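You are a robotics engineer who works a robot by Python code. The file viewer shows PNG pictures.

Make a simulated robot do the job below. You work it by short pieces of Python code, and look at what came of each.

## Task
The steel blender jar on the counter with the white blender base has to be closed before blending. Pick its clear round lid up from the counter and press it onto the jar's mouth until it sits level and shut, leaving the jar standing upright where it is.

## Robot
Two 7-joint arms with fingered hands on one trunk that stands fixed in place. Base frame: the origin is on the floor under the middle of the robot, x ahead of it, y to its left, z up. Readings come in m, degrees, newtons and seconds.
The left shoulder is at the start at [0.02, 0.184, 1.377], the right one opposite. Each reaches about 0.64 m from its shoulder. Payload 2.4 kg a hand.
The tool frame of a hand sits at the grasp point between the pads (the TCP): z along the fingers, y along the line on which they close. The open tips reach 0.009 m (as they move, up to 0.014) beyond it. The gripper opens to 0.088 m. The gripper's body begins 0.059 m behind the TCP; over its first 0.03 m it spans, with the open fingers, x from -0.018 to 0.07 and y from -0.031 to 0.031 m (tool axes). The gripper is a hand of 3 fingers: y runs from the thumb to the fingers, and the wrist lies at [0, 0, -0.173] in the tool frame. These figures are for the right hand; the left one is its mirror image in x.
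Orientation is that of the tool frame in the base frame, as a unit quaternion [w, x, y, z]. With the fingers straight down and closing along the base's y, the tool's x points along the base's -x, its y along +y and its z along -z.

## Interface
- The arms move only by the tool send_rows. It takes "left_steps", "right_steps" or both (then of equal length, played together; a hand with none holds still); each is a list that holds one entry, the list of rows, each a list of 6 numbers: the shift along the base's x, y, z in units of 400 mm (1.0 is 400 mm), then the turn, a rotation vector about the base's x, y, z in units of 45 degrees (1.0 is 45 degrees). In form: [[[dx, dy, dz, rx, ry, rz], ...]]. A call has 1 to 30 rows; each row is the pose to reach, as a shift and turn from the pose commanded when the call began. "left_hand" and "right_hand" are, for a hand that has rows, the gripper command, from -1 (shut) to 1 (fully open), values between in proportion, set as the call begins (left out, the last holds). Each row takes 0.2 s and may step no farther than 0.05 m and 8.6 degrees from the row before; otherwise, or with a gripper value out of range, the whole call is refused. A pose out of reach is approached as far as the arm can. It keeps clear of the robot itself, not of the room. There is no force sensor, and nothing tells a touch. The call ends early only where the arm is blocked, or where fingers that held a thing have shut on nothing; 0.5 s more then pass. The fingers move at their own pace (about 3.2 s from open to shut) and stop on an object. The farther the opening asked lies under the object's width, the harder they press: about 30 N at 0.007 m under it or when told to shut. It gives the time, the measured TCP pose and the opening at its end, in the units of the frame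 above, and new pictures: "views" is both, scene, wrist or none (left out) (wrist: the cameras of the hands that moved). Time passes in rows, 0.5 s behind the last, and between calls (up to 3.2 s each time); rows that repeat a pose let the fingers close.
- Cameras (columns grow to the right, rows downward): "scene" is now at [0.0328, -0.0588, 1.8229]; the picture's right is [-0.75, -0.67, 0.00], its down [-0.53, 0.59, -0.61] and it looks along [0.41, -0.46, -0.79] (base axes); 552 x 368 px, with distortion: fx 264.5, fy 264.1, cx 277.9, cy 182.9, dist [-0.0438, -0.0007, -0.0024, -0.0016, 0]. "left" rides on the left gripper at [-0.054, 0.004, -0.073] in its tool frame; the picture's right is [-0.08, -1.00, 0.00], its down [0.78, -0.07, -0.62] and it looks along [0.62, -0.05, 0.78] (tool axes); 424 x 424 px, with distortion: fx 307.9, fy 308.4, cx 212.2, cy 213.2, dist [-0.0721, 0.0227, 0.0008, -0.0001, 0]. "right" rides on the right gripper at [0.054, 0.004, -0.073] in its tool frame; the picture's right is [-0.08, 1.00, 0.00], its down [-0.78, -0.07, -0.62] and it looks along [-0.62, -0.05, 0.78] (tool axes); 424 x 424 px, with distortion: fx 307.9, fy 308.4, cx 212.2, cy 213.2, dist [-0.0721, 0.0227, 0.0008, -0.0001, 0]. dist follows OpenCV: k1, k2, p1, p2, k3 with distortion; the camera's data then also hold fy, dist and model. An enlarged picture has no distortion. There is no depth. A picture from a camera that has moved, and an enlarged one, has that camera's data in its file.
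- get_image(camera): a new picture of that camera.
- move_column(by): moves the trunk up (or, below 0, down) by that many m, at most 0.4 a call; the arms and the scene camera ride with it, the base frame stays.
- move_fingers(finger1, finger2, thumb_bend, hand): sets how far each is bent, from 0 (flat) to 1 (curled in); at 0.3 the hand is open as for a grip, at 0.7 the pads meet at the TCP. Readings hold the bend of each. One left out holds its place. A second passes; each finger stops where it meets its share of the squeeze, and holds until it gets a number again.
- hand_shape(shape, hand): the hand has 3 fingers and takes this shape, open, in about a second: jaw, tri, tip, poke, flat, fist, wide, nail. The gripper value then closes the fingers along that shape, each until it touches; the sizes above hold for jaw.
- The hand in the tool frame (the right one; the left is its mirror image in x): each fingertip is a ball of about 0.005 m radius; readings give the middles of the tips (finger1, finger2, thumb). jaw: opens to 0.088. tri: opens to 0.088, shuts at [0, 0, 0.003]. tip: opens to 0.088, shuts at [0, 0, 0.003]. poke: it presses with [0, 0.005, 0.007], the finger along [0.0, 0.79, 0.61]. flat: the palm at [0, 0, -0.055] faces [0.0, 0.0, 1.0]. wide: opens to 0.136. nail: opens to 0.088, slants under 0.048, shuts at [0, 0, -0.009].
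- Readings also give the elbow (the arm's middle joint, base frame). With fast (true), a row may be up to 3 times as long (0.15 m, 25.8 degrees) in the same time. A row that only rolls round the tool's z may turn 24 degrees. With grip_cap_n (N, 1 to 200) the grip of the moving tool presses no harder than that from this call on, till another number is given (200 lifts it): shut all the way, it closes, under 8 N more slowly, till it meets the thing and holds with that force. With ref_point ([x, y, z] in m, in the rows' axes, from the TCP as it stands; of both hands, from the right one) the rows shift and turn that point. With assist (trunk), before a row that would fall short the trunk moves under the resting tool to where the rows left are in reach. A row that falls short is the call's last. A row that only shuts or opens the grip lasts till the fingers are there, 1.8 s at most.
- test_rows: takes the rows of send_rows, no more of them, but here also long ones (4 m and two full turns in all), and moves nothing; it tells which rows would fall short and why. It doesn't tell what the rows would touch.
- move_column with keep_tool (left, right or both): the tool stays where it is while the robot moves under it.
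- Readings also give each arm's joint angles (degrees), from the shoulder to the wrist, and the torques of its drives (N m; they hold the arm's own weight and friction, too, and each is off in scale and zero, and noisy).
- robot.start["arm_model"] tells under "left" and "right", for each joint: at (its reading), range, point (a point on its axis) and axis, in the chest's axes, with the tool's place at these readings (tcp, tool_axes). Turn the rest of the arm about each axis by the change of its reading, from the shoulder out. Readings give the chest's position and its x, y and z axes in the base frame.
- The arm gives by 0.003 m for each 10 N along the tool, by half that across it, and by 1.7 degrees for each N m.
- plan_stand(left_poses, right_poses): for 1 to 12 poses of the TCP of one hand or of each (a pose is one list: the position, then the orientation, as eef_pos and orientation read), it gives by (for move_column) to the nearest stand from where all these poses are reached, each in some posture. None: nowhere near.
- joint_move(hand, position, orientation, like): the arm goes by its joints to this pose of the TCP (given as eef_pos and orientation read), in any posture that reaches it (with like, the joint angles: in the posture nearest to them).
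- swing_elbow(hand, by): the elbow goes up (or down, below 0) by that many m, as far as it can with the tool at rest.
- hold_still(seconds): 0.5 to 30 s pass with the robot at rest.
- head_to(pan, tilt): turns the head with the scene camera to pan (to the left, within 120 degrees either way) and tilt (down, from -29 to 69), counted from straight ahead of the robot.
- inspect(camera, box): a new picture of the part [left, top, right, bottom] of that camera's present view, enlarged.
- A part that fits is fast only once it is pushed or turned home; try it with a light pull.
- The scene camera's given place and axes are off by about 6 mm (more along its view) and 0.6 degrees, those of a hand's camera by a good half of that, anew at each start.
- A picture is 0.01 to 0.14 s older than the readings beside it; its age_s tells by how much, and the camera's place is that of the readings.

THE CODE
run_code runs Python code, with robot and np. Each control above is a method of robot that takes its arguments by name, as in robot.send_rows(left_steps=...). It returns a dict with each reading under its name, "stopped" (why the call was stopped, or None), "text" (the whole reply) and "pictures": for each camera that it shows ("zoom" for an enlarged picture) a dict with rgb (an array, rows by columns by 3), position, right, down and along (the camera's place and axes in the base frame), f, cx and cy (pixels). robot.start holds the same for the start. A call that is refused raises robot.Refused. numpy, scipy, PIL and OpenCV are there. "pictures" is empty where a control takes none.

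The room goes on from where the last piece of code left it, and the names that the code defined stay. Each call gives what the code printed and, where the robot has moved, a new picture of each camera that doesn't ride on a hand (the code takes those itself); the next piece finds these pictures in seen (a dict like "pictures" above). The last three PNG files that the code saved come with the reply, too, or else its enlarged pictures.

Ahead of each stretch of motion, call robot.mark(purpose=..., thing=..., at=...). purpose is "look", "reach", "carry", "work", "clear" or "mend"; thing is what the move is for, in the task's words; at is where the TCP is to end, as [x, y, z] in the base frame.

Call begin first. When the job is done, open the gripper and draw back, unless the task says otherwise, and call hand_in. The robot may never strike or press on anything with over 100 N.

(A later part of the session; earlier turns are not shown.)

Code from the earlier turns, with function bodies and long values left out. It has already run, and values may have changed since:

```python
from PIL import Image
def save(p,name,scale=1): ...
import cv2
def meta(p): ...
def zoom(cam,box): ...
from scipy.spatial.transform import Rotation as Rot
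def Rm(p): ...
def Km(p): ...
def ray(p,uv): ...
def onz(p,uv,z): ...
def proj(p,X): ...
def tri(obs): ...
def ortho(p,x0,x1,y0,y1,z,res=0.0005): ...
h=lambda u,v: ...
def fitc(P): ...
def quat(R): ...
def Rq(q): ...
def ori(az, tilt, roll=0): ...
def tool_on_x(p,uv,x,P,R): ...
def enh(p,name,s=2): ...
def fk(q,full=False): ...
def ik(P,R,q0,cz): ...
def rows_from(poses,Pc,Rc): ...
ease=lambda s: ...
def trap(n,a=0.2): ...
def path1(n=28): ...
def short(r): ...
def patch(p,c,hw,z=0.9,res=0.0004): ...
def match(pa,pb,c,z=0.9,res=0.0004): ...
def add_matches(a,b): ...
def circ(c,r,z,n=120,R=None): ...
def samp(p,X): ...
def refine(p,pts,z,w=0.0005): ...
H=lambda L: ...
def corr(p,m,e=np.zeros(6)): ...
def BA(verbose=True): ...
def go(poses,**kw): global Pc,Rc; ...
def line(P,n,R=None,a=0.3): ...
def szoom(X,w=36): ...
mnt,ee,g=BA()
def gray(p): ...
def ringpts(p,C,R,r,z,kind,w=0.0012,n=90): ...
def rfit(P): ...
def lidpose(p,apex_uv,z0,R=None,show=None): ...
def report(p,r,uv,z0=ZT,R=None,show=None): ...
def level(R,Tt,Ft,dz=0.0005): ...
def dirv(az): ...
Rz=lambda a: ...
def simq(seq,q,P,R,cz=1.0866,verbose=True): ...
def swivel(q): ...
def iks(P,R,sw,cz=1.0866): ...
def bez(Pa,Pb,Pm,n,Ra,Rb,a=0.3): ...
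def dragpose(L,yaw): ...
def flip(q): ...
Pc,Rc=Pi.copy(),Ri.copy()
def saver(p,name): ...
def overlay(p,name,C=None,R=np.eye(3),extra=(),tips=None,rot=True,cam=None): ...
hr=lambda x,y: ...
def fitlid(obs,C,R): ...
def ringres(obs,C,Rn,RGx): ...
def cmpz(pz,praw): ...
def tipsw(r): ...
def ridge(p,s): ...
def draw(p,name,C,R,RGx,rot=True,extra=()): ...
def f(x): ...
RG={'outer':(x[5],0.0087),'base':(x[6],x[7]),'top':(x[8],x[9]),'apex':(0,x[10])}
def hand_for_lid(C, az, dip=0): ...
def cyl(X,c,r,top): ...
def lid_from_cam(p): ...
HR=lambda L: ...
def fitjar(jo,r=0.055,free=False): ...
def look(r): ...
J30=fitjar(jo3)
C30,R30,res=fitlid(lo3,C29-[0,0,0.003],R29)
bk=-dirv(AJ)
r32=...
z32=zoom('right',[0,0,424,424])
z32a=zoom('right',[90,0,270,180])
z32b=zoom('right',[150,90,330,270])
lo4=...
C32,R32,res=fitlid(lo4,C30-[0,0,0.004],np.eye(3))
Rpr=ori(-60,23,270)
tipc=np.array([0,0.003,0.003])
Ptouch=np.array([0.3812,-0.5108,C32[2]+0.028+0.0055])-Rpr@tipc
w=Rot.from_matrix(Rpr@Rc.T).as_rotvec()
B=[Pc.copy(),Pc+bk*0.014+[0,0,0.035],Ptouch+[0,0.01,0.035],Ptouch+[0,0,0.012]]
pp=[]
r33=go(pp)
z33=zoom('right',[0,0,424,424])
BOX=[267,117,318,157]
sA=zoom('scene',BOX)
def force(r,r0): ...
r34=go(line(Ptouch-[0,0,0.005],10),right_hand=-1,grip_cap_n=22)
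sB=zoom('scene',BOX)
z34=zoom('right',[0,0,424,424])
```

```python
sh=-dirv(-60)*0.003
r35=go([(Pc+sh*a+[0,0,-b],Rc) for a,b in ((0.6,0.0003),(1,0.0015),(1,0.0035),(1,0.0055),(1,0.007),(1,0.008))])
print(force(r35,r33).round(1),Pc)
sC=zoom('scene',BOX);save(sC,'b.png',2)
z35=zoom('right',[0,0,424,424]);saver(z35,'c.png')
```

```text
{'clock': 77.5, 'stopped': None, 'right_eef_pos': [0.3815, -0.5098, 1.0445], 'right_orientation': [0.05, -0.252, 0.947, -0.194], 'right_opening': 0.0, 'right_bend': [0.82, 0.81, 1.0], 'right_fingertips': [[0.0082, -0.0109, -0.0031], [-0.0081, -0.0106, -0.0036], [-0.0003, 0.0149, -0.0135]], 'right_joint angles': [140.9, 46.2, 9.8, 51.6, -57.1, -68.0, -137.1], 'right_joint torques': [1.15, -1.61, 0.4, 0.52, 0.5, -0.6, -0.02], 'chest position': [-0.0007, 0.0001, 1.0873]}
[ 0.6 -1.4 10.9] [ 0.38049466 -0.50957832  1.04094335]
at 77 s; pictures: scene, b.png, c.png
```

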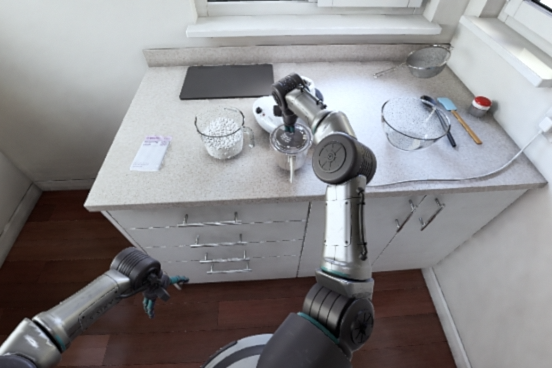

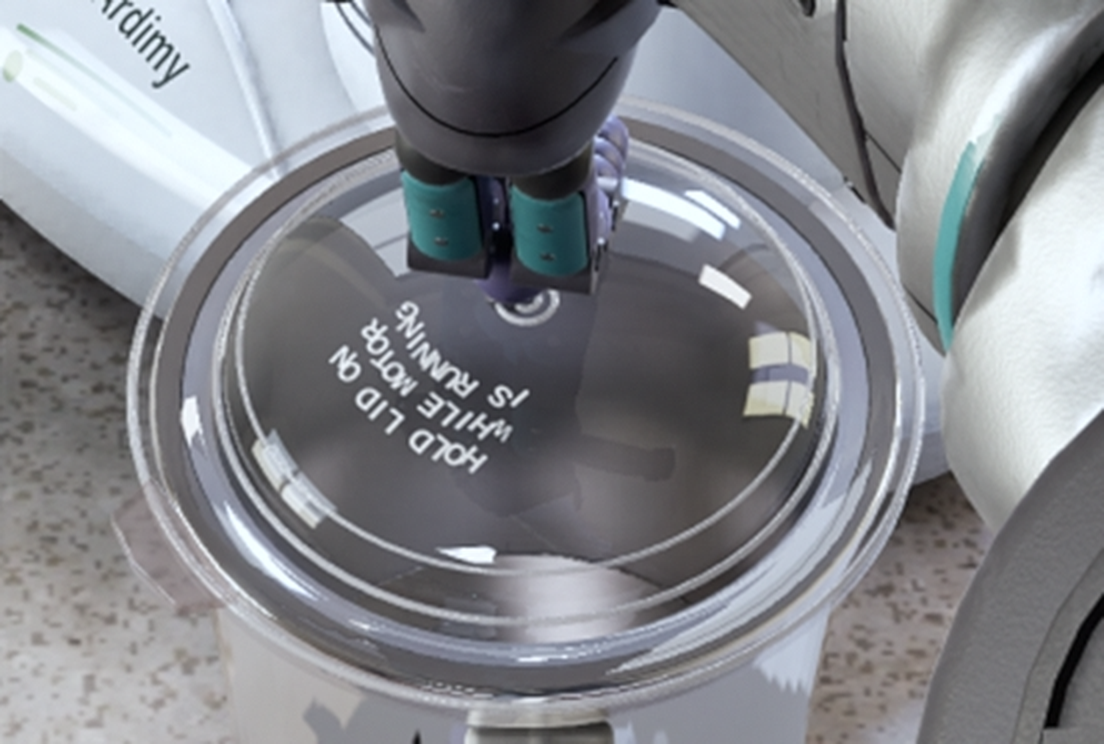

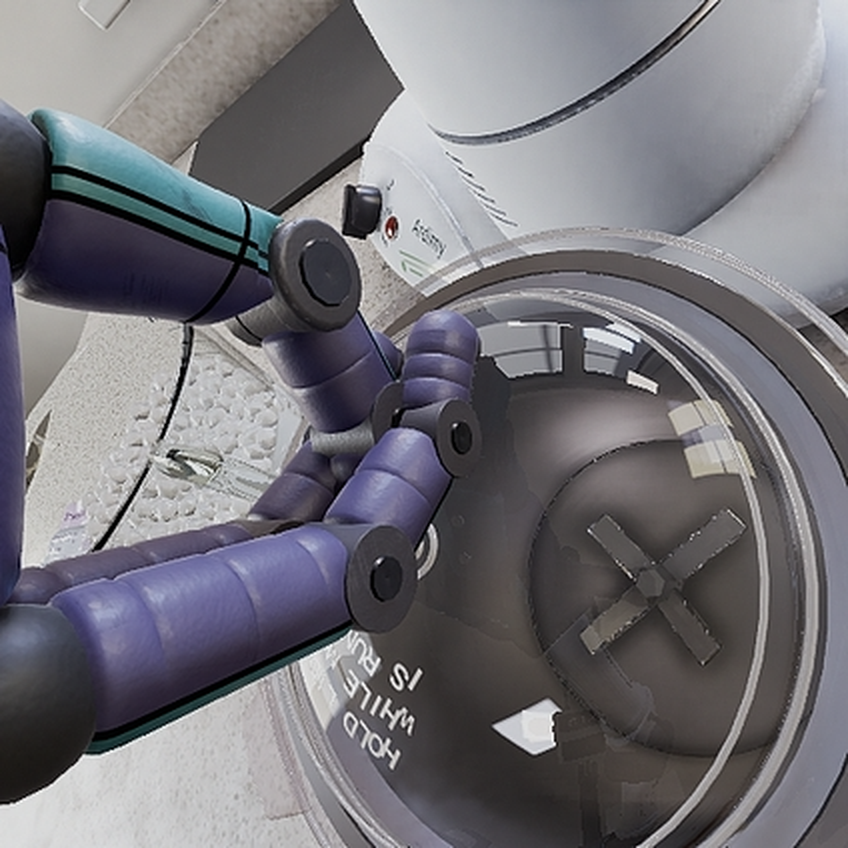

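```python
sD=zoom('scene',[257,112,327,187]);save(sD,'a.png',2)
def rep2(p,uv,z0,R=None,show=None):
    C,R,e=lidpose(p,uv,z0,R,show);print(C.round(4),np.degrees(R[:2,2]).round(1),round(e,2));return C,R
Ca,Ra=rep2(z33,hr(507,479),1.019)
oC=[(z35,'top',HR([(500,300),(600,310),(700,385),(755,490),(765,600),(735,730),(670,830)])),
    (z35,'outer',HR([(450,270),(520,238),(600,229),(700,247),(790,300),(840,350),(275,690),(295,780)]))]
sCc=corr(sC,mnt['s'],ee[2]);sAc=corr(sA,mnt['s'],ee[2])
oS=[(sCc,'outer',H([(134,410),(170,270),(280,152),(700,118),(840,235),(918,410),(860,580),(720,677),(540,710),(350,665),(200,565)])),(sCc,'apex',h(526,305)),(sCc,'top',H([(238,350),(300,490),(520,574),(740,497),(815,355)]))]
oA=[(sAc,'outer',H([(162,320),(215,200),(330,112),(720,98),(820,153),(860,480),(720,570),(550,600),(380,572),(230,470)])),(sAc,'top',H([(268,270),(340,400),(550,466),(760,405),(835,280)]))]
for o in (oC,oS,oA):
    C,R,res=fitlid(o,C32,np.eye(3));print(C.round(4),np.degrees(R[:2,2]).round(1),np.abs(res).mean().round(1))
```

```text
[ 0.3768 -0.5096  1.0178] [0. 0.] 1.12
[ 0.3733 -0.4944  1.0192] [-4.3  7.6] 1.4
[ 0.3696 -0.4934  1.0194] [-5.3  7.8] 2.0
[ 0.3783 -0.5097  1.0154] [0.2 1.2] 1.3
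at 77 s; pictures: a.png
```

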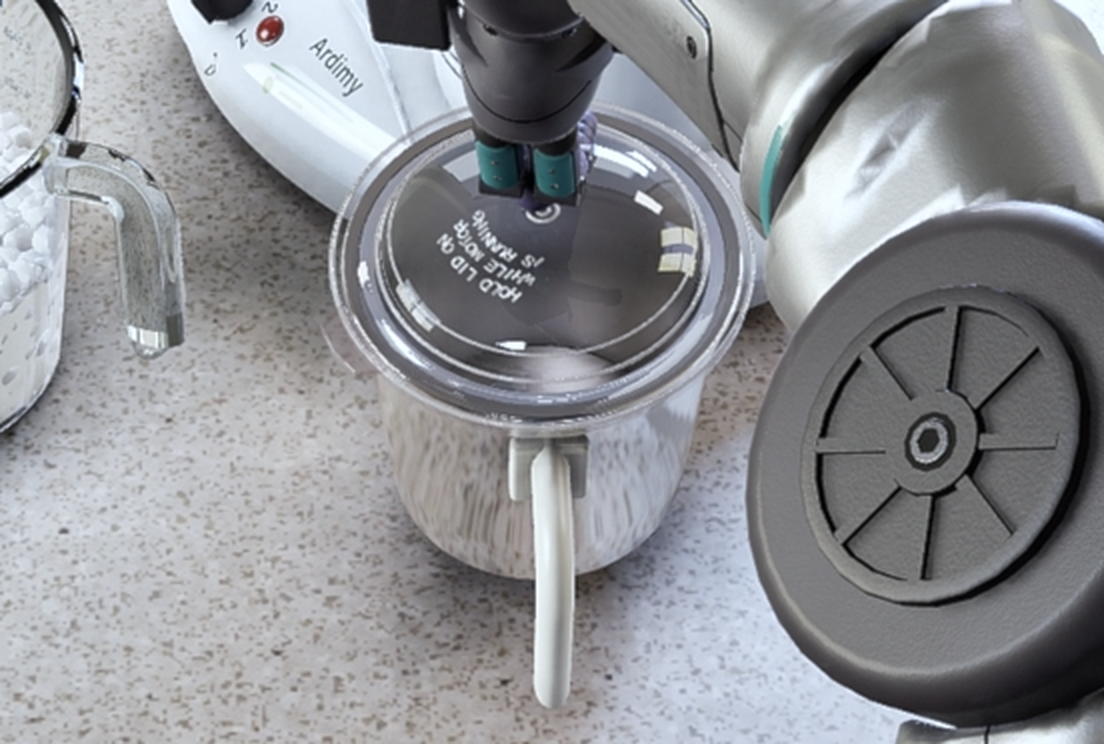

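```python
f60=dirv(-60);pp=[]
for s in trap(12,0.3):
    a=np.radians(7.9*s);x=0.0405*np.cos(a)+0.1473*np.sin(a)-0.0405;z=-0.0405*np.sin(a)+0.1473*np.cos(a)-0.1473
    pp.append((Pc+f60*x+[0,0,z+0.0025*s],Rc))
Pl=pp[-1][0]
pp+=[(Pl+[0,0,dz],Rc) for dz in (0.0007,0.002,0.005,0.009,0.012)]
t=robot.test_rows(right_steps=rows_from(pp,Pc,Rc))['text'];print(t)
if 'every row is in reach' not in t:
    pp=[(P,ori(-60,23+4*min(1,(i+1)/12),270)) for i,(P,R) in enumerate(pp)]
    tp=np.array([0,-0.0107,-0.0033]);pp=[(P+Rc@tp-R@tp,R) for P,R in pp]
    t=robot.test_rows(right_steps=rows_from(pp,Pc,Rc))['text'];print(t)
assert 'every row is in reach' in t
robot.mark(purpose='mend',thing='steel blender jar',at=pp[-1][0].tolist())
r36=go(pp);print(force(r36,r33).round(1))
sE=zoom('scene',BOX);save(sE,'b.png',2)
z36=zoom('right',[0,0,424,424]);saver(z36,'c.png')
```

```text
every row is in reach
right fingertips at the last pose, as now bent (base frame): [[0.388, -0.538, 1.056], [0.401, -0.529, 1.056], [0.381, -0.51, 1.055]]
{'clock': 81.2, 'stopped': None, 'right_eef_pos': [0.3904, -0.5268, 1.0459], 'right_orientation': [0.051, -0.252, 0.947, -0.193], 'right_opening': 0.0, 'right_bend': [0.76, 0.76, 0.96], 'right_fingertips': [[0.0088, -0.0032, 0.0013], [-0.0085, -0.0044, 0.0003], [0.0005, 0.0113, -0.0059]], 'right_joint angles': [129.7, 44.4, 15.1, 33.4, -51.5, -72.5, -146.9], 'right_joint torques': [5.89, -2.47, 0.66, -1.64, -0.24, 0.1, 0.05], 'chest position': [-0.0003, -0.0004, 1.0872]}
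[0.4 1.7 1.9]
at 83 s; pictures: scene, b.png, c.png
```

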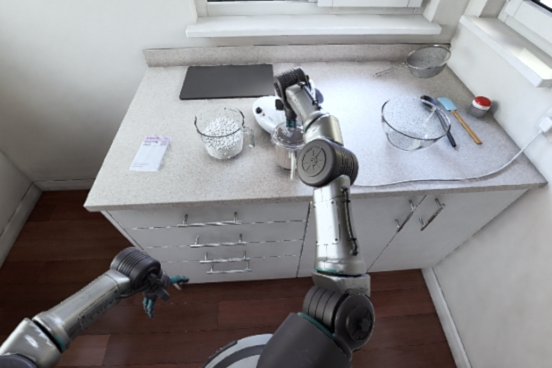

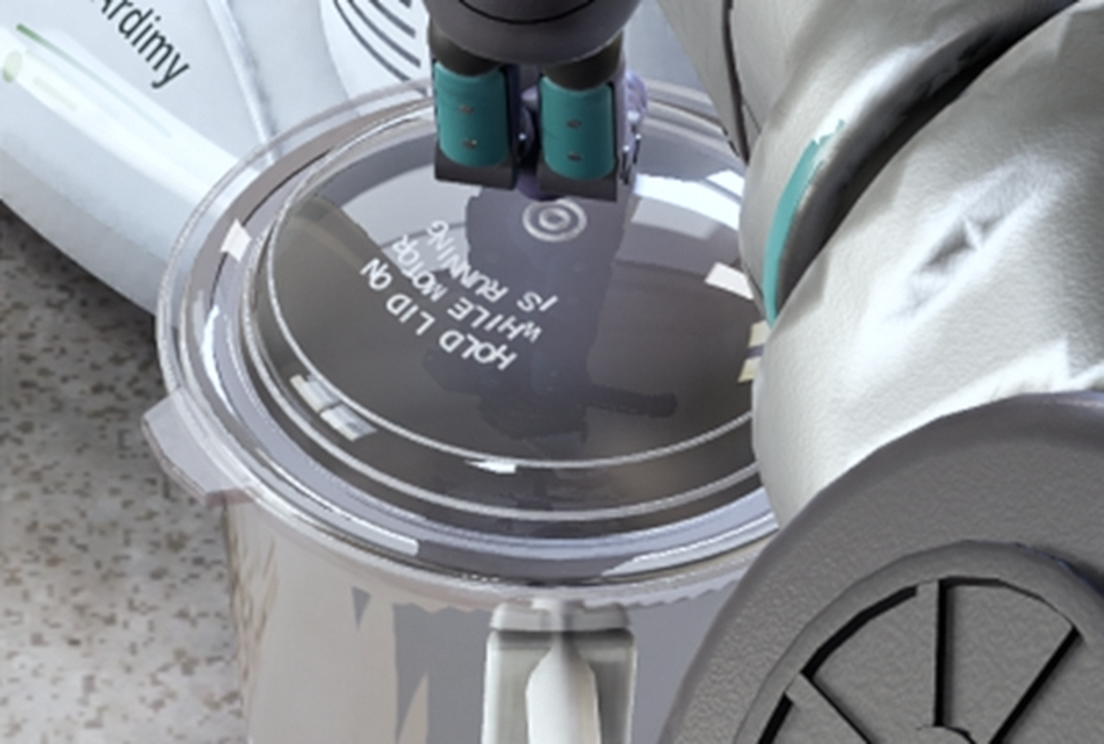

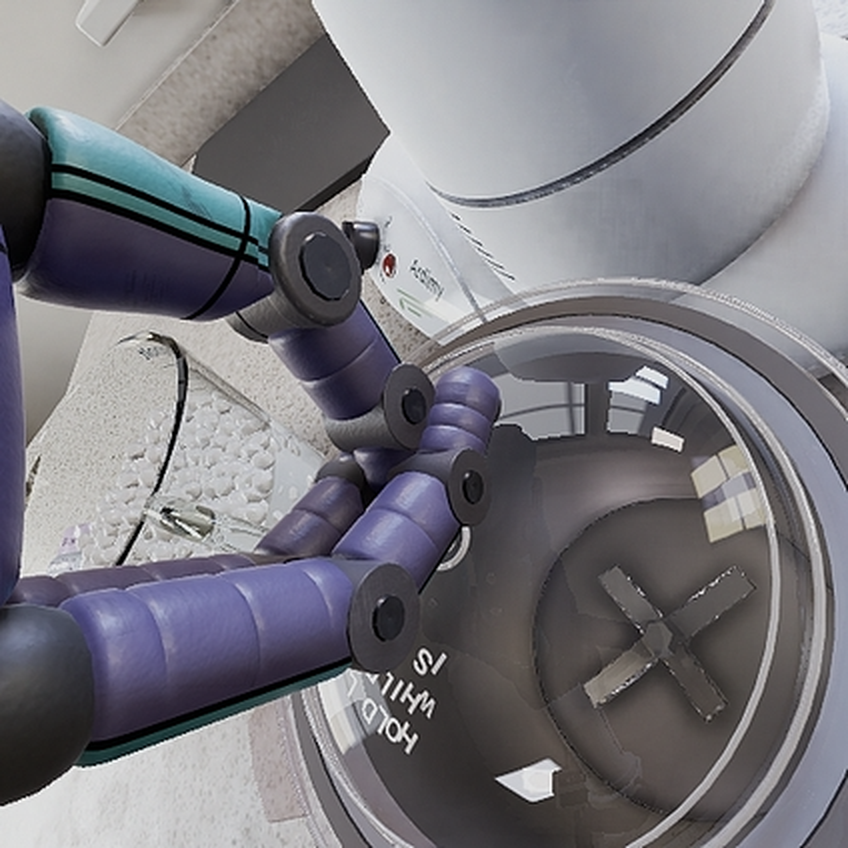

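```python
Apex=np.array([0.3815,-0.5108,1.0445])
Tt=np.array([0,-0.0246,0.0028]);Ft=np.array([0.008,0.0233,0.0037])
fw=dirv(-56)
R_=ori(-56,22,360+9)
for i in range(4):
    d=R_@(Tt-Ft);R_=ori(-56,22,360+9) if i==0 else R_
def dz(roll): return (ori(-56,22,roll)@(Tt-Ft))[2]-0.0005
from scipy.optimize import brentq
rl=brentq(dz,335,385);Rq2=ori(-56,22,rl);print(rl,(np.array([Tt,Ft,Ft*[-1,1,1]])@Rq2.T).round(4))
Pt2=Apex+[0,0,-0.0028+0.0058]-Rq2@((Tt+Ft)/2);print(Pt2)
p1_=line(Pc+[-0.002,0.004,0.016],3)
t=robot.test_rows(right_steps=rows_from(p1_+[(Pt2+[0,0,0.008],Rq2),(Pt2-[0,0,0.016],Rq2)],Pc,Rc))['text'];print(t);assert 'every row is in reach' in t
robot.mark(purpose='reach',thing='clear round lid',at=Pt2.tolist())
go([(Pc+[0,0,0.004],Rc),(Pc+[-0.0005,0.001,0.011],Rc),p1_[-1]])
r37=go(line(Pt2+[0,0,0.008],14,Rq2,0.25),right_hand=-0.45,grip_cap_n=200)
sF=zoom('scene',BOX);save(sF,'b.png',2)
z37=zoom('right',[0,0,424,424]);Image.fromarray(z37['rgb']).resize((848,848),Image.LANCZOS).rotate(180).save('c.png')
```

```text
370.5351667265546 [[-0.0218 -0.0109 -0.0043]
 [ 0.0191  0.0152 -0.0048]
 [ 0.0248  0.0015  0.0011]]
[ 0.38284322 -0.51295649  1.05203103]
every row is in reach
right fingertips at the last pose, as now bent (base frame): [[0.378, -0.507, 1.033], [0.384, -0.521, 1.039], [0.391, -0.508, 1.04]]
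{'clock': 86.6, 'stopped': None, 'right_eef_pos': [0.389, -0.5217, 1.063], 'right_orientation': [0.052, -0.252, 0.947, -0.194], 'right_opening': 0.0, 'right_bend': [0.76, 0.75, 0.91], 'right_fingertips': [[0.0079, -0.0027, 0.0001], [-0.008, -0.0028, 0.0005], [-0.0006, 0.0074, -0.0022]], 'right_joint angles': [131.2, 43.3, 14.9, 32.2, -51.4, -74.8, -147.4], 'right_joint torques': [5.71, -3.47, 1.13, -2.1, -0.07, 0.06, 0.0], 'chest position': [-0.0004, -0.0004, 1.0873]}
{'clock': 90.1, 'stopped': None, 'right_eef_pos': [0.3833, -0.5133, 1.0591], 'right_orientation': [0.175, 0.539, 0.821, -0.072], 'right_opening': 0.0383, 'right_bend': [0.53, 0.53, 0.53], 'right_fingertips': [[0.0075, 0.0244, 0.0042], [-0.0075, 0.0251, 0.0027], [-0.0002, -0.0245, 0.003]], 'right_joint angles': [138.1, 42.7, 4.7, 42.4, -44.7, -69.9, -48.8], 'right_joint torques': [5.33, -4.09, 1.48, -2.43, 0.01, 0.0, 0.05], 'chest position': [0.0007, -0.0004, 1.0878]}
at 90 s; pictures: scene, b.png, c.png
```

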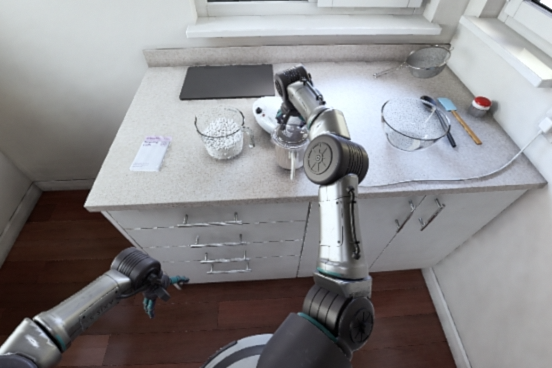

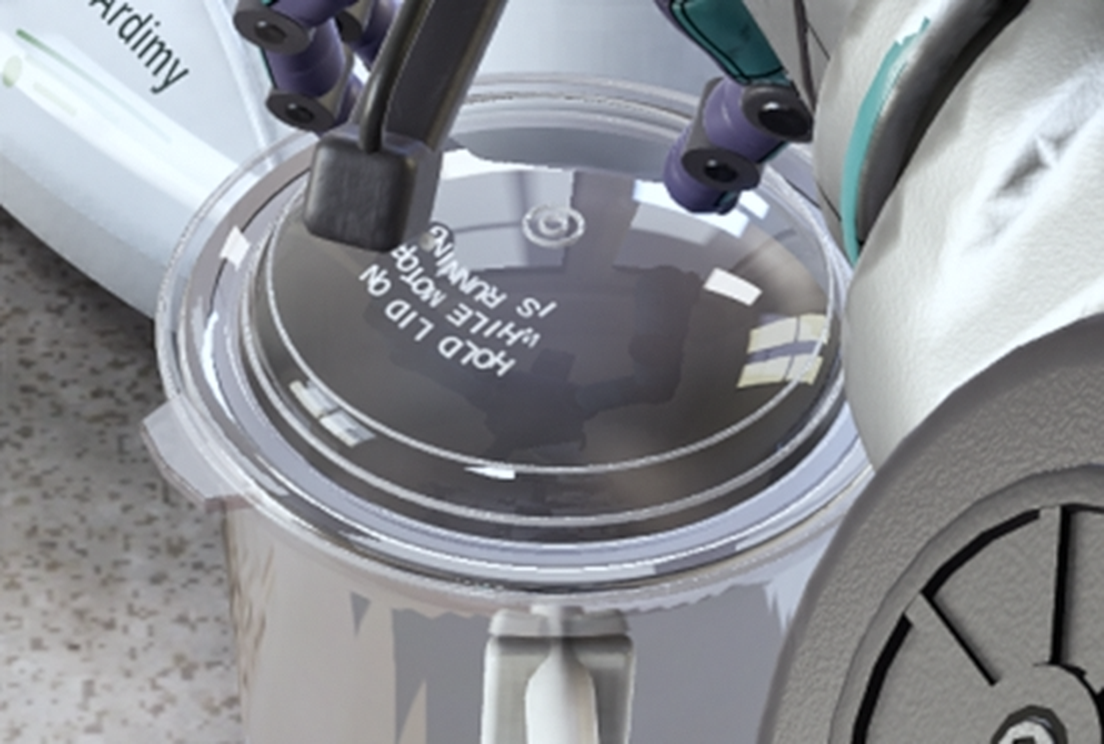

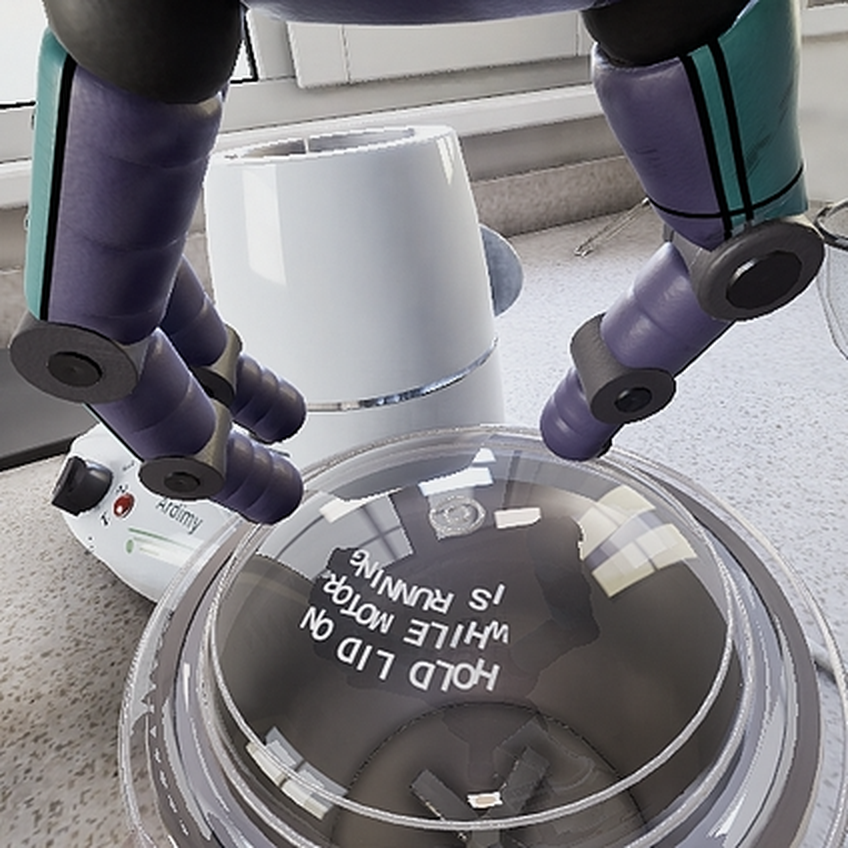

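```python
robot.mark(purpose='work',thing='clear round lid',at=(Pt2-[0,0,0.003]).tolist())
r38=go(line(Pt2-[0,0,0.007]+fw*0.0005,8));print(force(r38,r37).round(1),Pc)
sG=zoom('scene',BOX);save(sG,'b.png',2)
def save180(p,n): Image.fromarray(p['rgb']).resize((848,848),Image.LANCZOS).rotate(180).save(n)
z38=zoom('right',[0,0,424,424]);save180(z38,'c.png')
```

```text
{'clock': 91.8, 'stopped': None, 'right_eef_pos': [0.3827, -0.5134, 1.0511], 'right_orientation': [0.176, 0.536, 0.822, -0.076], 'right_opening': 0.0385, 'right_bend': [0.53, 0.53, 0.52], 'right_fingertips': [[0.0075, 0.0244, 0.0042], [-0.0075, 0.0251, 0.0027], [-0.0002, -0.0255, 0.0019]], 'right_joint angles': [138.4, 43.2, 3.8, 45.0, -45.5, -67.6, -47.9], 'right_joint torques': [0.22, -0.99, 0.98, 1.34, 1.14, -0.78, 0.2], 'chest position': [-0.0001, 0.0003, 1.0878]}
[-1.5 -3.1 15. ] [ 0.38312282 -0.51337101  1.04503103]
at 92 s; pictures: scene, b.png, c.png
```

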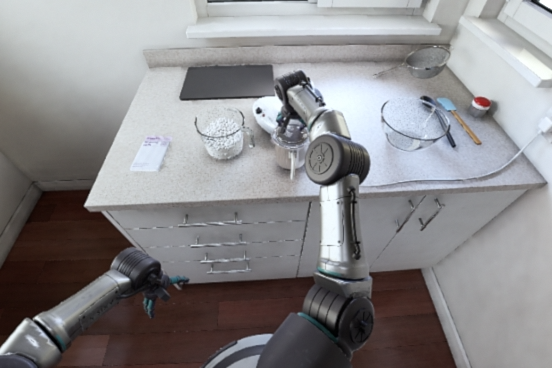

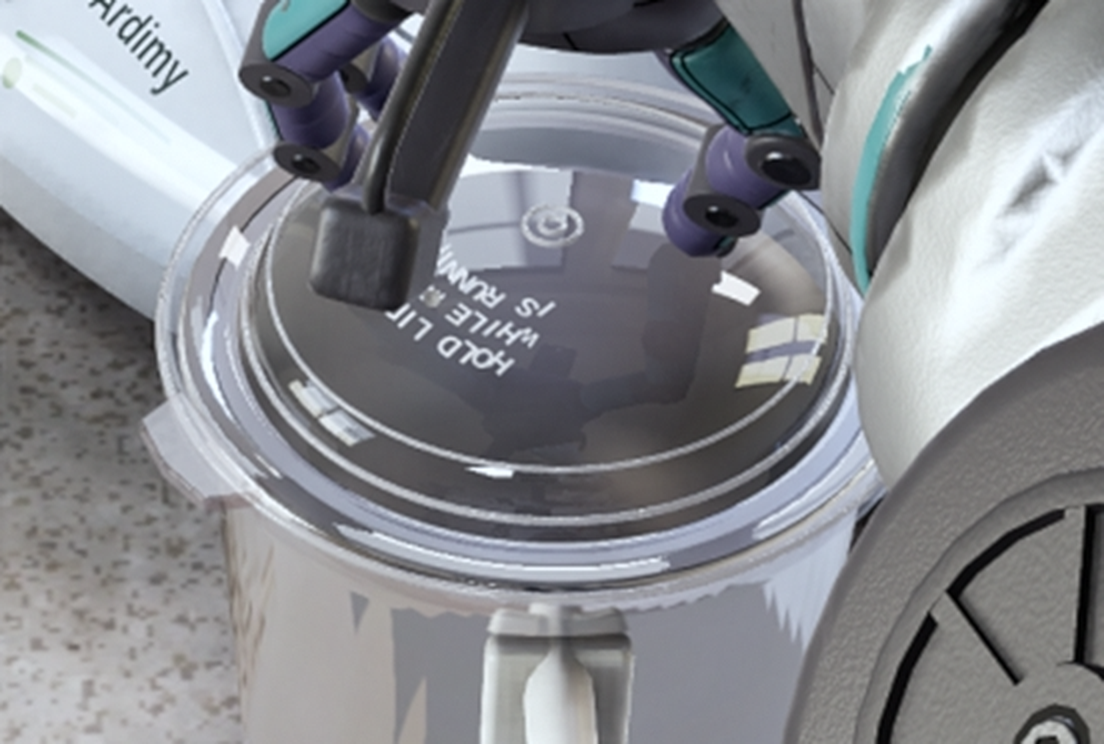

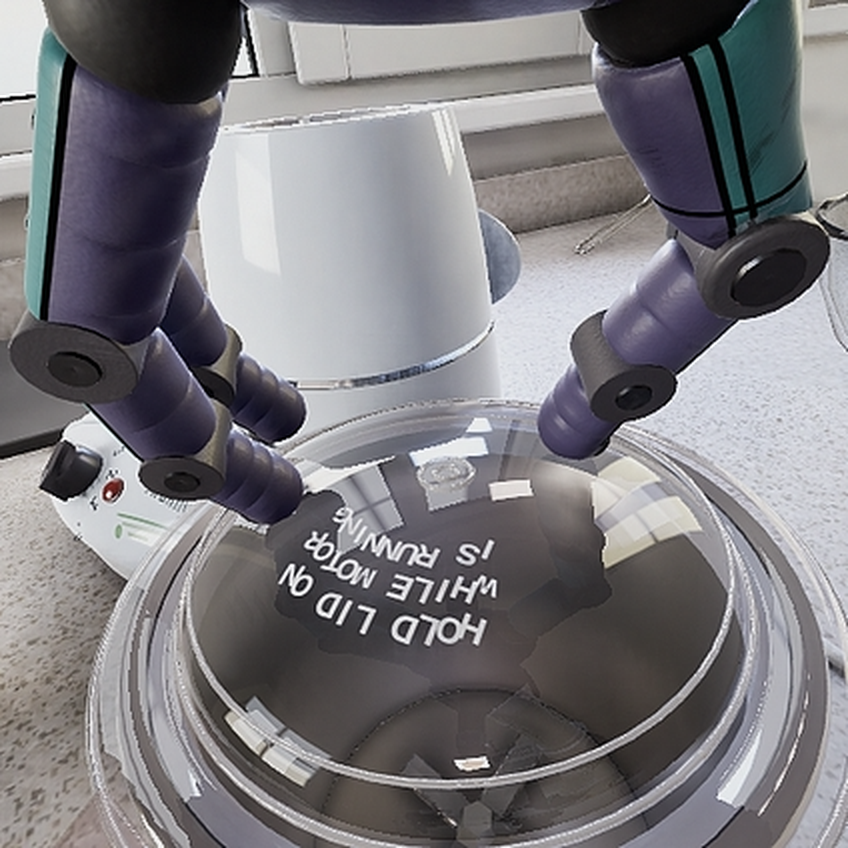

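```python
Rq3=Rot.from_rotvec(np.radians(-1.5)*fw).as_matrix()@Rc
r39=go(line(Pc-[0,0,0.0075]+fw*0.0003,6,Rq3));print(force(r39,r37).round(1),Pc)
sH=zoom('scene',BOX);save(sH,'b.png',2)
z39=zoom('right',[0,0,424,424]);save180(z39,'c.png')
def shift(a,b,box):
    x0,y0,x1,y1=[v//2 for v in box];A=gray(a)[y0:y1,x0:x1].astype(np.float32);B=gray(b)[y0:y1,x0:x1].astype(np.float32)
    cc,W=cv2.findTransformECC(A,B,np.eye(2,3,dtype=np.float32),cv2.MOTION_TRANSLATION);return W[:,2].round(2),round(cc,2)
def shifts(a,b): print('lid',shift(a,b,(270,370,560,530)),'handle',shift(a,b,(470,612,650,740)),'counter',shift(a,b,(0,400,130,740)),'px/mm',round(a['f']/750,2))
shifts(sA,sF);shifts(sA,sG);shifts(sA,sH)
```

```text
{'clock': 93.3, 'stopped': None, 'right_eef_pos': [0.3828, -0.5121, 1.0498], 'right_orientation': [0.174, 0.532, 0.824, -0.093], 'right_opening': 0.0384, 'right_bend': [0.53, 0.53, 0.53], 'right_fingertips': [[0.0077, 0.0255, 0.0031], [-0.0075, 0.0251, 0.0027], [0.0001, -0.0252, 0.0027]], 'right_joint angles': [137.8, 42.1, 3.2, 45.3, -46.1, -67.6, -47.5], 'right_joint torques': [-5.52, 2.65, 0.33, 5.95, 2.35, -1.98, 0.26], 'chest position': [-0.0006, 0.0008, 1.0878]}
[-0.4 -6.9 31.5] [ 0.38329058 -0.51361972  1.03753103]
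lid (array([-0.99,  2.62], dtype=float32), 0.97) handle (array([-0.65,  3.15], dtype=float32), 0.99) counter (array([-0.05,  2.32], dtype=float32), 0.98) px/mm 3.26
lid (array([-1.43,  2.31], dtype=float32), 0.91) handle (array([-1.2 ,  2.68], dtype=float32), 0.99) counter (array([-0.22,  2.51], dtype=float32), 0.99) px/mm 3.26
lid (array([-1.69,  3.37], dtype=float32), 0.92) handle (array([-1.63,  3.6 ], dtype=float32), 0.99) counter (array([-0.25,  2.33], dtype=float32), 0.98) px/mm 3.26
at 93 s; pictures: scene, b.png, c.png
```

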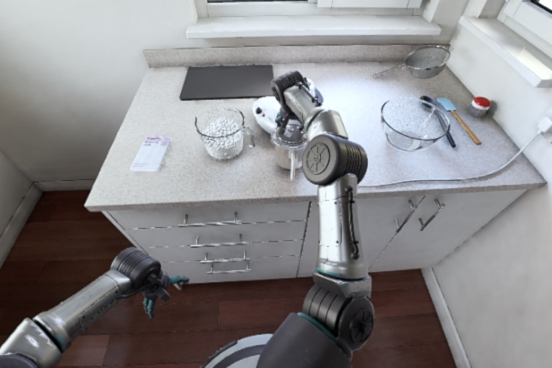

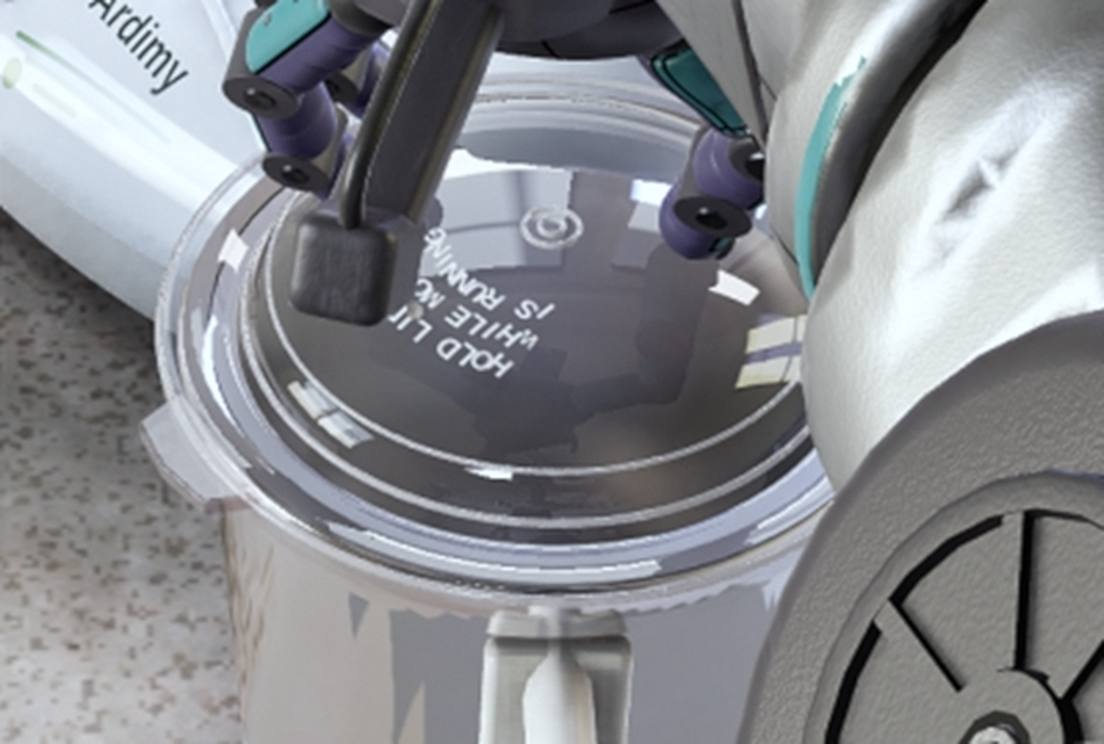

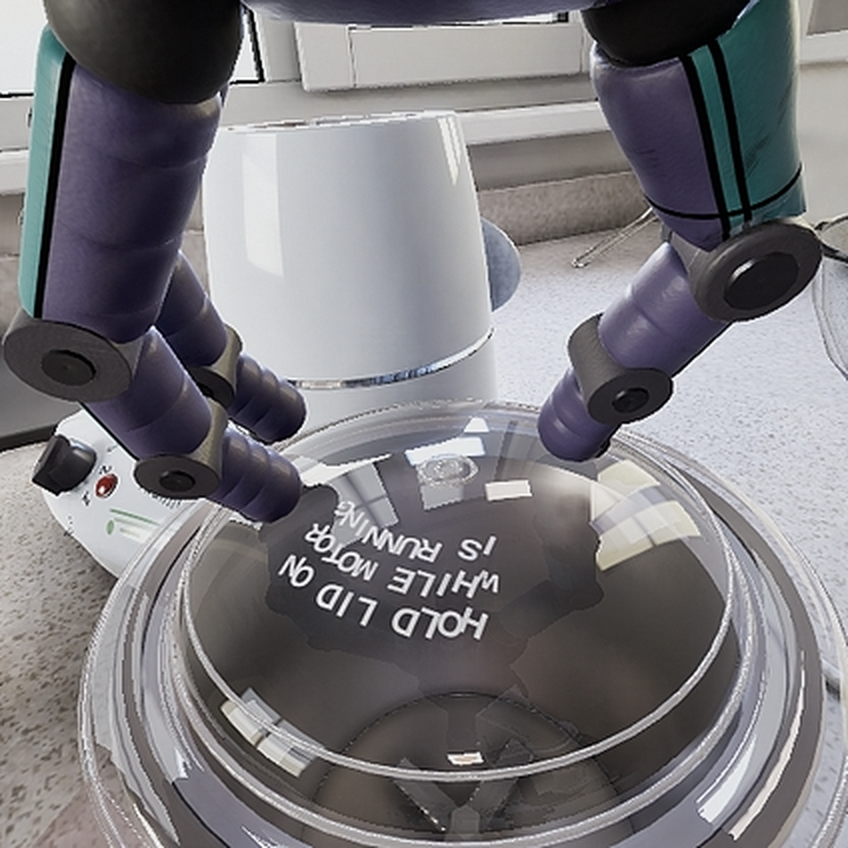

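```python
Rh=ori(-78,62,270);ft=np.array([0,0.0155,0.003]);JC=np.array([0.3815,-0.5108,0])
def hookP(r,z): return JC+bk*np.sqrt(r*r-0.008**2)+[0,0,z]-Rh@ft
up=[(Pc+[0,0,dz],Rc) for dz in (0.002,0.006,0.011,0.017,0.025)]
Pu=up[-1][0];Ph=hookP(0.070,1.0175)
B=[Pu,Pu+bk*0.02+[0,0,0.022],Ph+bk*0.012+[0,0,0.06],Ph]
w=Rot.from_matrix(Rh@Rc.T).as_rotvec();pp=[]
for s in trap(22,0.2):
    P=(1-s)**3*B[0]+3*s*(1-s)**2*B[1]+3*s*s*(1-s)*B[2]+s**3*B[3];u=min(1,s/0.85);u=0.7*u+0.3*ease(u);pp.append((P,Rot.from_rotvec(w*u).as_matrix()@Rc))
prof=np.array([(0,28),(15,27),(29,24),(36,21.5),(42,18.4),(46,12),(52,11),(58.5,10),(58.5,7),(56,3)])*1e-3
pr_=np.vstack([np.linspace(prof[i],prof[i+1],8) for i in range(len(prof)-1)]);cl=[]
for P,R in pp:
    X=P+np.array([[a,y,0.003] for a,y in ((0.008,0.0155),(-0.008,0.0155),(0,-0.0155),(0.008,0.024),(0,-0.024))])@R.T-JC-[0,0,1.0165]
    rz=np.c_[np.hypot(X[:,0],X[:,1]),X[:,2]];cl.append(np.linalg.norm(rz[:,None]-pr_,axis=2).min()-0.006)
print(np.round(cl,3));assert min(cl)>0.004
t=robot.test_rows(right_steps=rows_from(up+pp,Pc,Rc))['text'];print(t);assert 'every row is in reach' in t
robot.mark(purpose='clear',thing='clear round lid',at=Pu.tolist())
go(up)
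sI=zoom('scene',BOX);shifts(sA,sI)
robot.mark(purpose='reach',thing='clear round lid',at=hookP(0.062,1.0175).tolist())
r40=go(pp,right_hand=-0.7)
z40=zoom('right',[0,0,424,424]);z40b=zoom('right',[170,90,330,250]);saver(z40,'a.png');saver(z40b,'b.png')
```

```text
[0.008 0.009 0.011 0.013 0.015 0.017 0.019 0.02  0.021 0.022 0.023 0.024
 0.022 0.02  0.017 0.014 0.012 0.009 0.007 0.006 0.007 0.007]
every row is in reach
right fingertips at the last pose, as now bent (base frame): [[0.358, -0.44, 1.009], [0.374, -0.437, 1.009], [0.371, -0.461, 1.053]]
{'clock': 94.7, 'stopped': None, 'right_eef_pos': [0.3835, -0.5133, 1.0632], 'right_orientation': [0.172, 0.537, 0.821, -0.085], 'right_opening': 0.0374, 'right_bend': [0.53, 0.53, 0.53], 'right_fingertips': [[0.0087, 0.0239, 0.0031], [-0.0075, 0.0251, 0.0027], [-0.0001, -0.0243, 0.0034]], 'right_joint angles': [137.8, 41.6, 3.8, 41.9, -44.6, -70.7, -49.0], 'right_joint torques': [5.32, -4.06, 1.49, -2.3, 0.02, -0.01, -0.01], 'chest position': [0.0003, -0.0004, 1.0878]}
lid (array([-0.89,  2.5 ], dtype=float32), 0.97) handle (array([-0.69,  3.08], dtype=float32), 0.99) counter (array([0.  , 2.16], dtype=float32), 1.0) px/mm 3.26
{'clock': 99.4, 'stopped': None, 'right_eef_pos': [0.369, -0.4464, 1.0318], 'right_orientation': [0.054, -0.088, 0.854, -0.51], 'right_opening': 0.0204, 'right_bend': [0.61, 0.6, 0.61], 'right_fingertips': [[0.0077, 0.0161, 0.0037], [-0.0079, 0.016, 0.0045], [0.0003, -0.016, 0.0031]], 'right_joint angles': [144.6, 16.2, -12.0, 99.4, -95.2, -53.1, -50.0], 'right_joint torques': [5.69, -1.37, 0.26, -2.29, -0.15, -0.14, -0.01], 'chest position': [-0.0002, -0.0004, 1.0876]}
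at 99 s; pictures: scene, a.png, b.png
```

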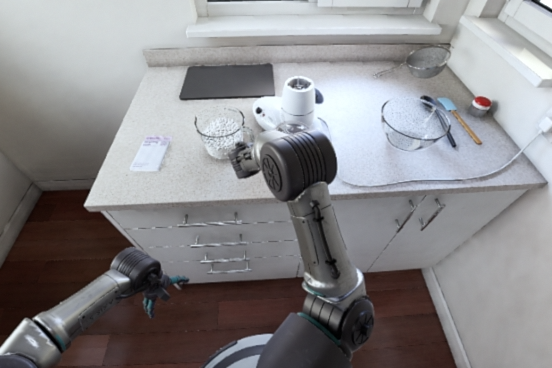

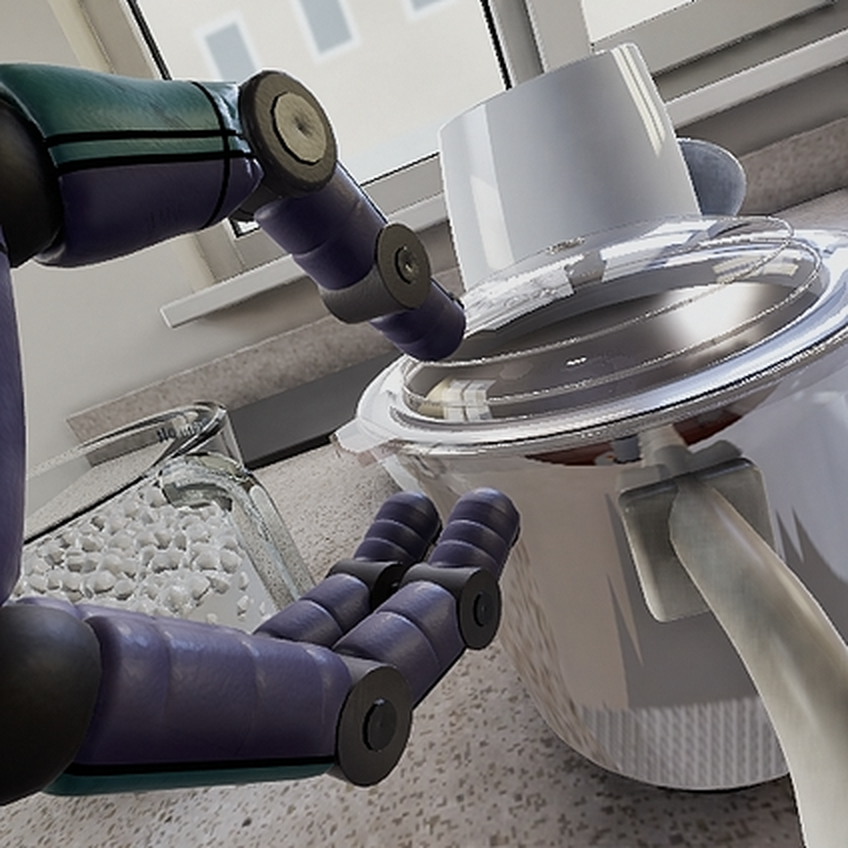

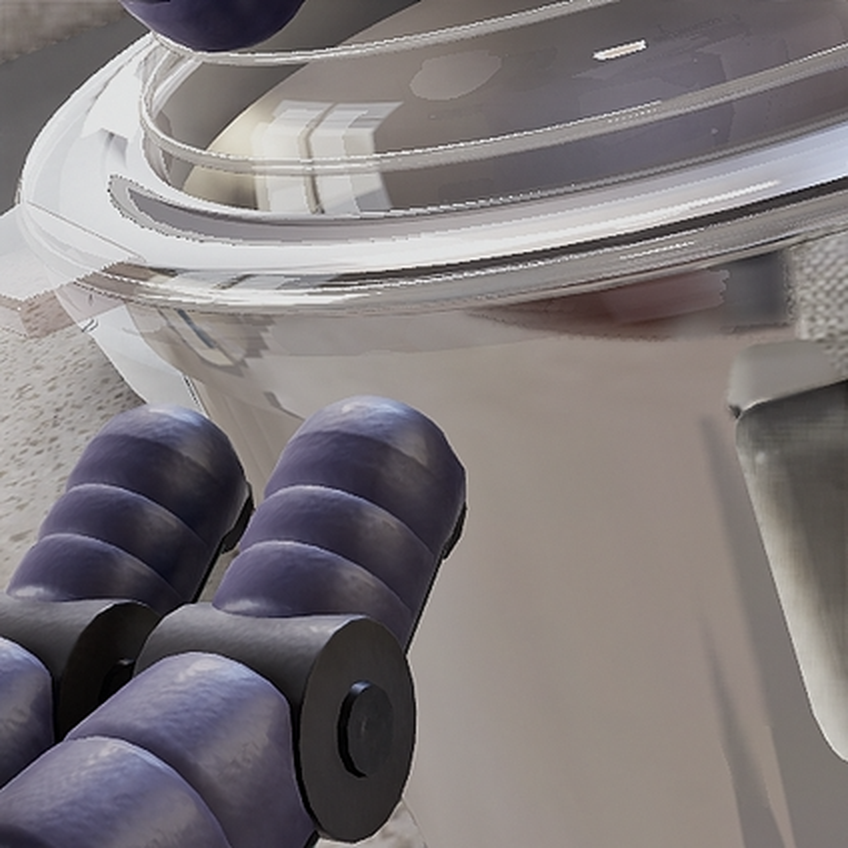

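```python
z40a=zoom('right',[90,0,270,180])
o5=[(z40b,'outer',HR([(140,42),(60,115),(22,200),(70,268),(150,291),(300,302),(500,279),(650,250),(830,207)])),
 (z40b,'base',HR([(146,110),(190,155),(300,167),(500,138),(700,96),(830,57)])),(z40b,'top',HR([(250,60),(400,41),(540,10)])),
 (z40,'apex',hr(565,244)),(z40,'top',HR([(793,230),(740,277),(650,320)])),(z40,'base',HR([(822,270),(760,320),(670,359)])),(z40,'outer',HR([(750,383),(835,338),(835,232)]))]
C40,R40,res=fitlid(o5,C32,np.eye(3));print(C40,np.degrees(R40[:2,2]),res.round(1))
RT=Rq(r40['right_orientation']);Pcam=z40['position']-RT@np.array([0.0538,0.004,-0.0735])
L=Pcam+np.array([[0.008,0.016,0.0033],[-0.008,0.016,0.0033],[0,-0.016,0.003]])@RT.T-C40;rz=np.c_[np.hypot(L[:,0],L[:,1]),L[:,2]];print(rz.round(4))
r_now,z_now=rz[:2].mean(0);assert 0.065<r_now<0.076 and -0.003<z_now<0.004
d_in=r_now-0.0612;z_goal=0.0025+0.003
pp=[(Pc-bk*d_in*s+[0,0,min(0,0.0-z_now)*s],Rc) for s in trap(4,0.4)]
Pm=pp[-1][0];pp+=[(Pm+[0,0,(z_goal-min(0,z_now))*s],Rc) for s in trap(5,0.3)]
robot.mark(purpose='work',thing='clear round lid',at=pp[-1][0].tolist())
r41=go(pp);print(force(r41,r40).round(1))
z41=zoom('right',[0,0,424,424]);z41b=zoom('right',[170,90,330,250]);saver(z41,'a.png');saver(z41b,'b.png')
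```

```text
[ 0.38076294 -0.50814414  1.01727172] [-0.41024135  0.41456464] [-2.  -1.   0.8 -0.6 -0.1 -1.5  0.5  1.1 -0.1  4.1 -1.1 -1.5  2.3  0.1
 -0.5 -1.4  0.6  1.3  0.1  0.3  0.3 -0.5 -1.9 -1.  -1.1 -0.7  1.1  2.9
  0.6]
[[ 0.0668 -0.0011]
 [ 0.0673 -0.0011]
 [ 0.0517  0.0272]]
{'clock': 101.6, 'stopped': None, 'right_eef_pos': [0.3706, -0.4518, 1.0388], 'right_orientation': [0.054, -0.088, 0.854, -0.51], 'right_opening': 0.0201, 'right_bend': [0.6, 0.6, 0.61], 'right_fingertips': [[0.0077, 0.0161, 0.0037], [-0.0079, 0.016, 0.0045], [0.0003, -0.016, 0.0031]], 'right_joint angles': [145.4, 16.7, -12.6, 98.2, -94.5, -52.7, -52.3], 'right_joint torques': [6.36, -2.04, 0.3, -2.41, -0.2, -0.21, -0.02], 'chest position': [-0.0002, -0.0004, 1.0876]}
[ 0.5 -1.3 -1.5]
at 102 s; pictures: scene, a.png, b.png
```

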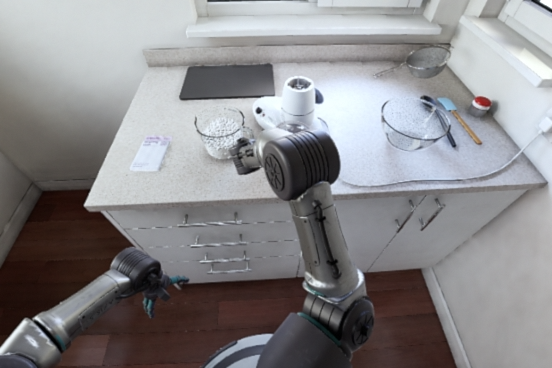

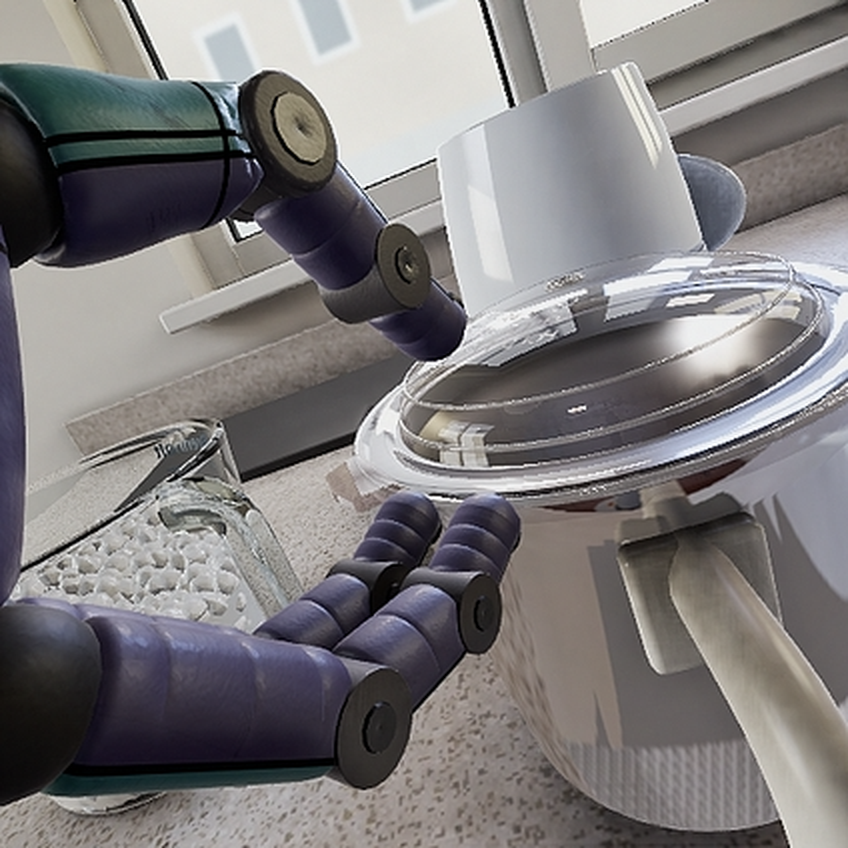

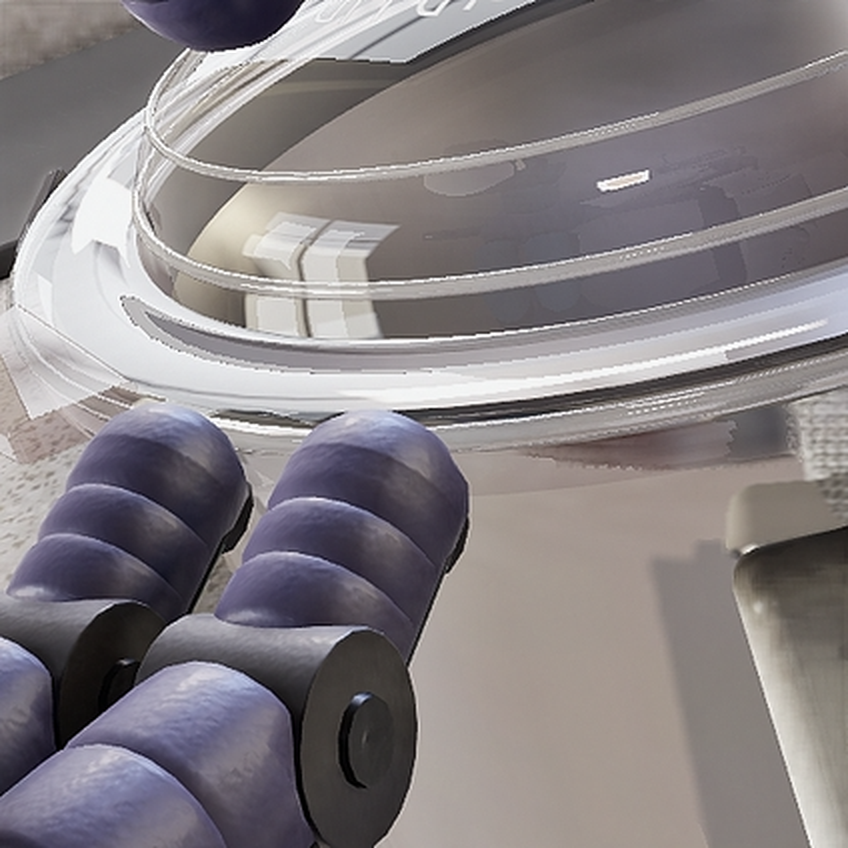

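```python
o6=[(z41b,'outer',HR([(120,125),(55,200),(15,300),(60,385),(260,440),(500,436),(650,409),(830,365)])),
 (z41b,'base',HR([(137,210),(180,265),(300,290),(500,276),(700,238),(830,203)])),(z41b,'top',HR([(149,115),(190,162),(280,179),(500,158),(700,108),(830,64)])),
 (z41,'apex',hr(566,279)),(z41,'top',HR([(795,285),(745,339),(650,382)])),(z41,'base',HR([(826,320),(765,380),(670,423)])),(z41,'outer',HR([(750,447),(835,399),(835,268)]))]
C41,R41,res=fitlid(o6,C40,np.eye(3));print(C41,np.degrees(R41[:2,2]),res.round(1))
RT=Rq(r41['right_orientation']);Pcam=z41['position']-RT@np.array([0.0538,0.004,-0.0735])
L=(Pcam+np.array([[0.008,0.0168,0.0033],[-0.008,0.016,0.0033],[0,-0.016,0.003]])@RT.T-C41)@R41;print(np.c_[np.hypot(L[:,0],L[:,1]),L[:,2]].round(4))
print(z41['position']-z40['position'])
draw(z41,'a.png',C40,R40,RG)
z41c=zoom('right',[215,130,290,205]);saver(z41c,'b.png')
```

```text
[ 0.37953717 -0.50828763  1.01853444] [-0.29154632  0.35420658] [-5.2 -1.3  0.3 -1.6 -0.5 -0.9  2.   4.2  1.7 -1.3 -0.8  1.5  1.1  0.1
  0.9  0.2 -1.2 -1.2 -0.2  0.5  1.   0.5 -0.3 -6.  -6.6 -1.1 -4.8 -5.4
  0.5  3.7  1.1]
[[0.0617 0.0053]
 [0.0619 0.0059]
 [0.046  0.0342]]
[ 0.0003 -0.0054  0.0079]
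at 102 s; pictures: a.png, b.png
```

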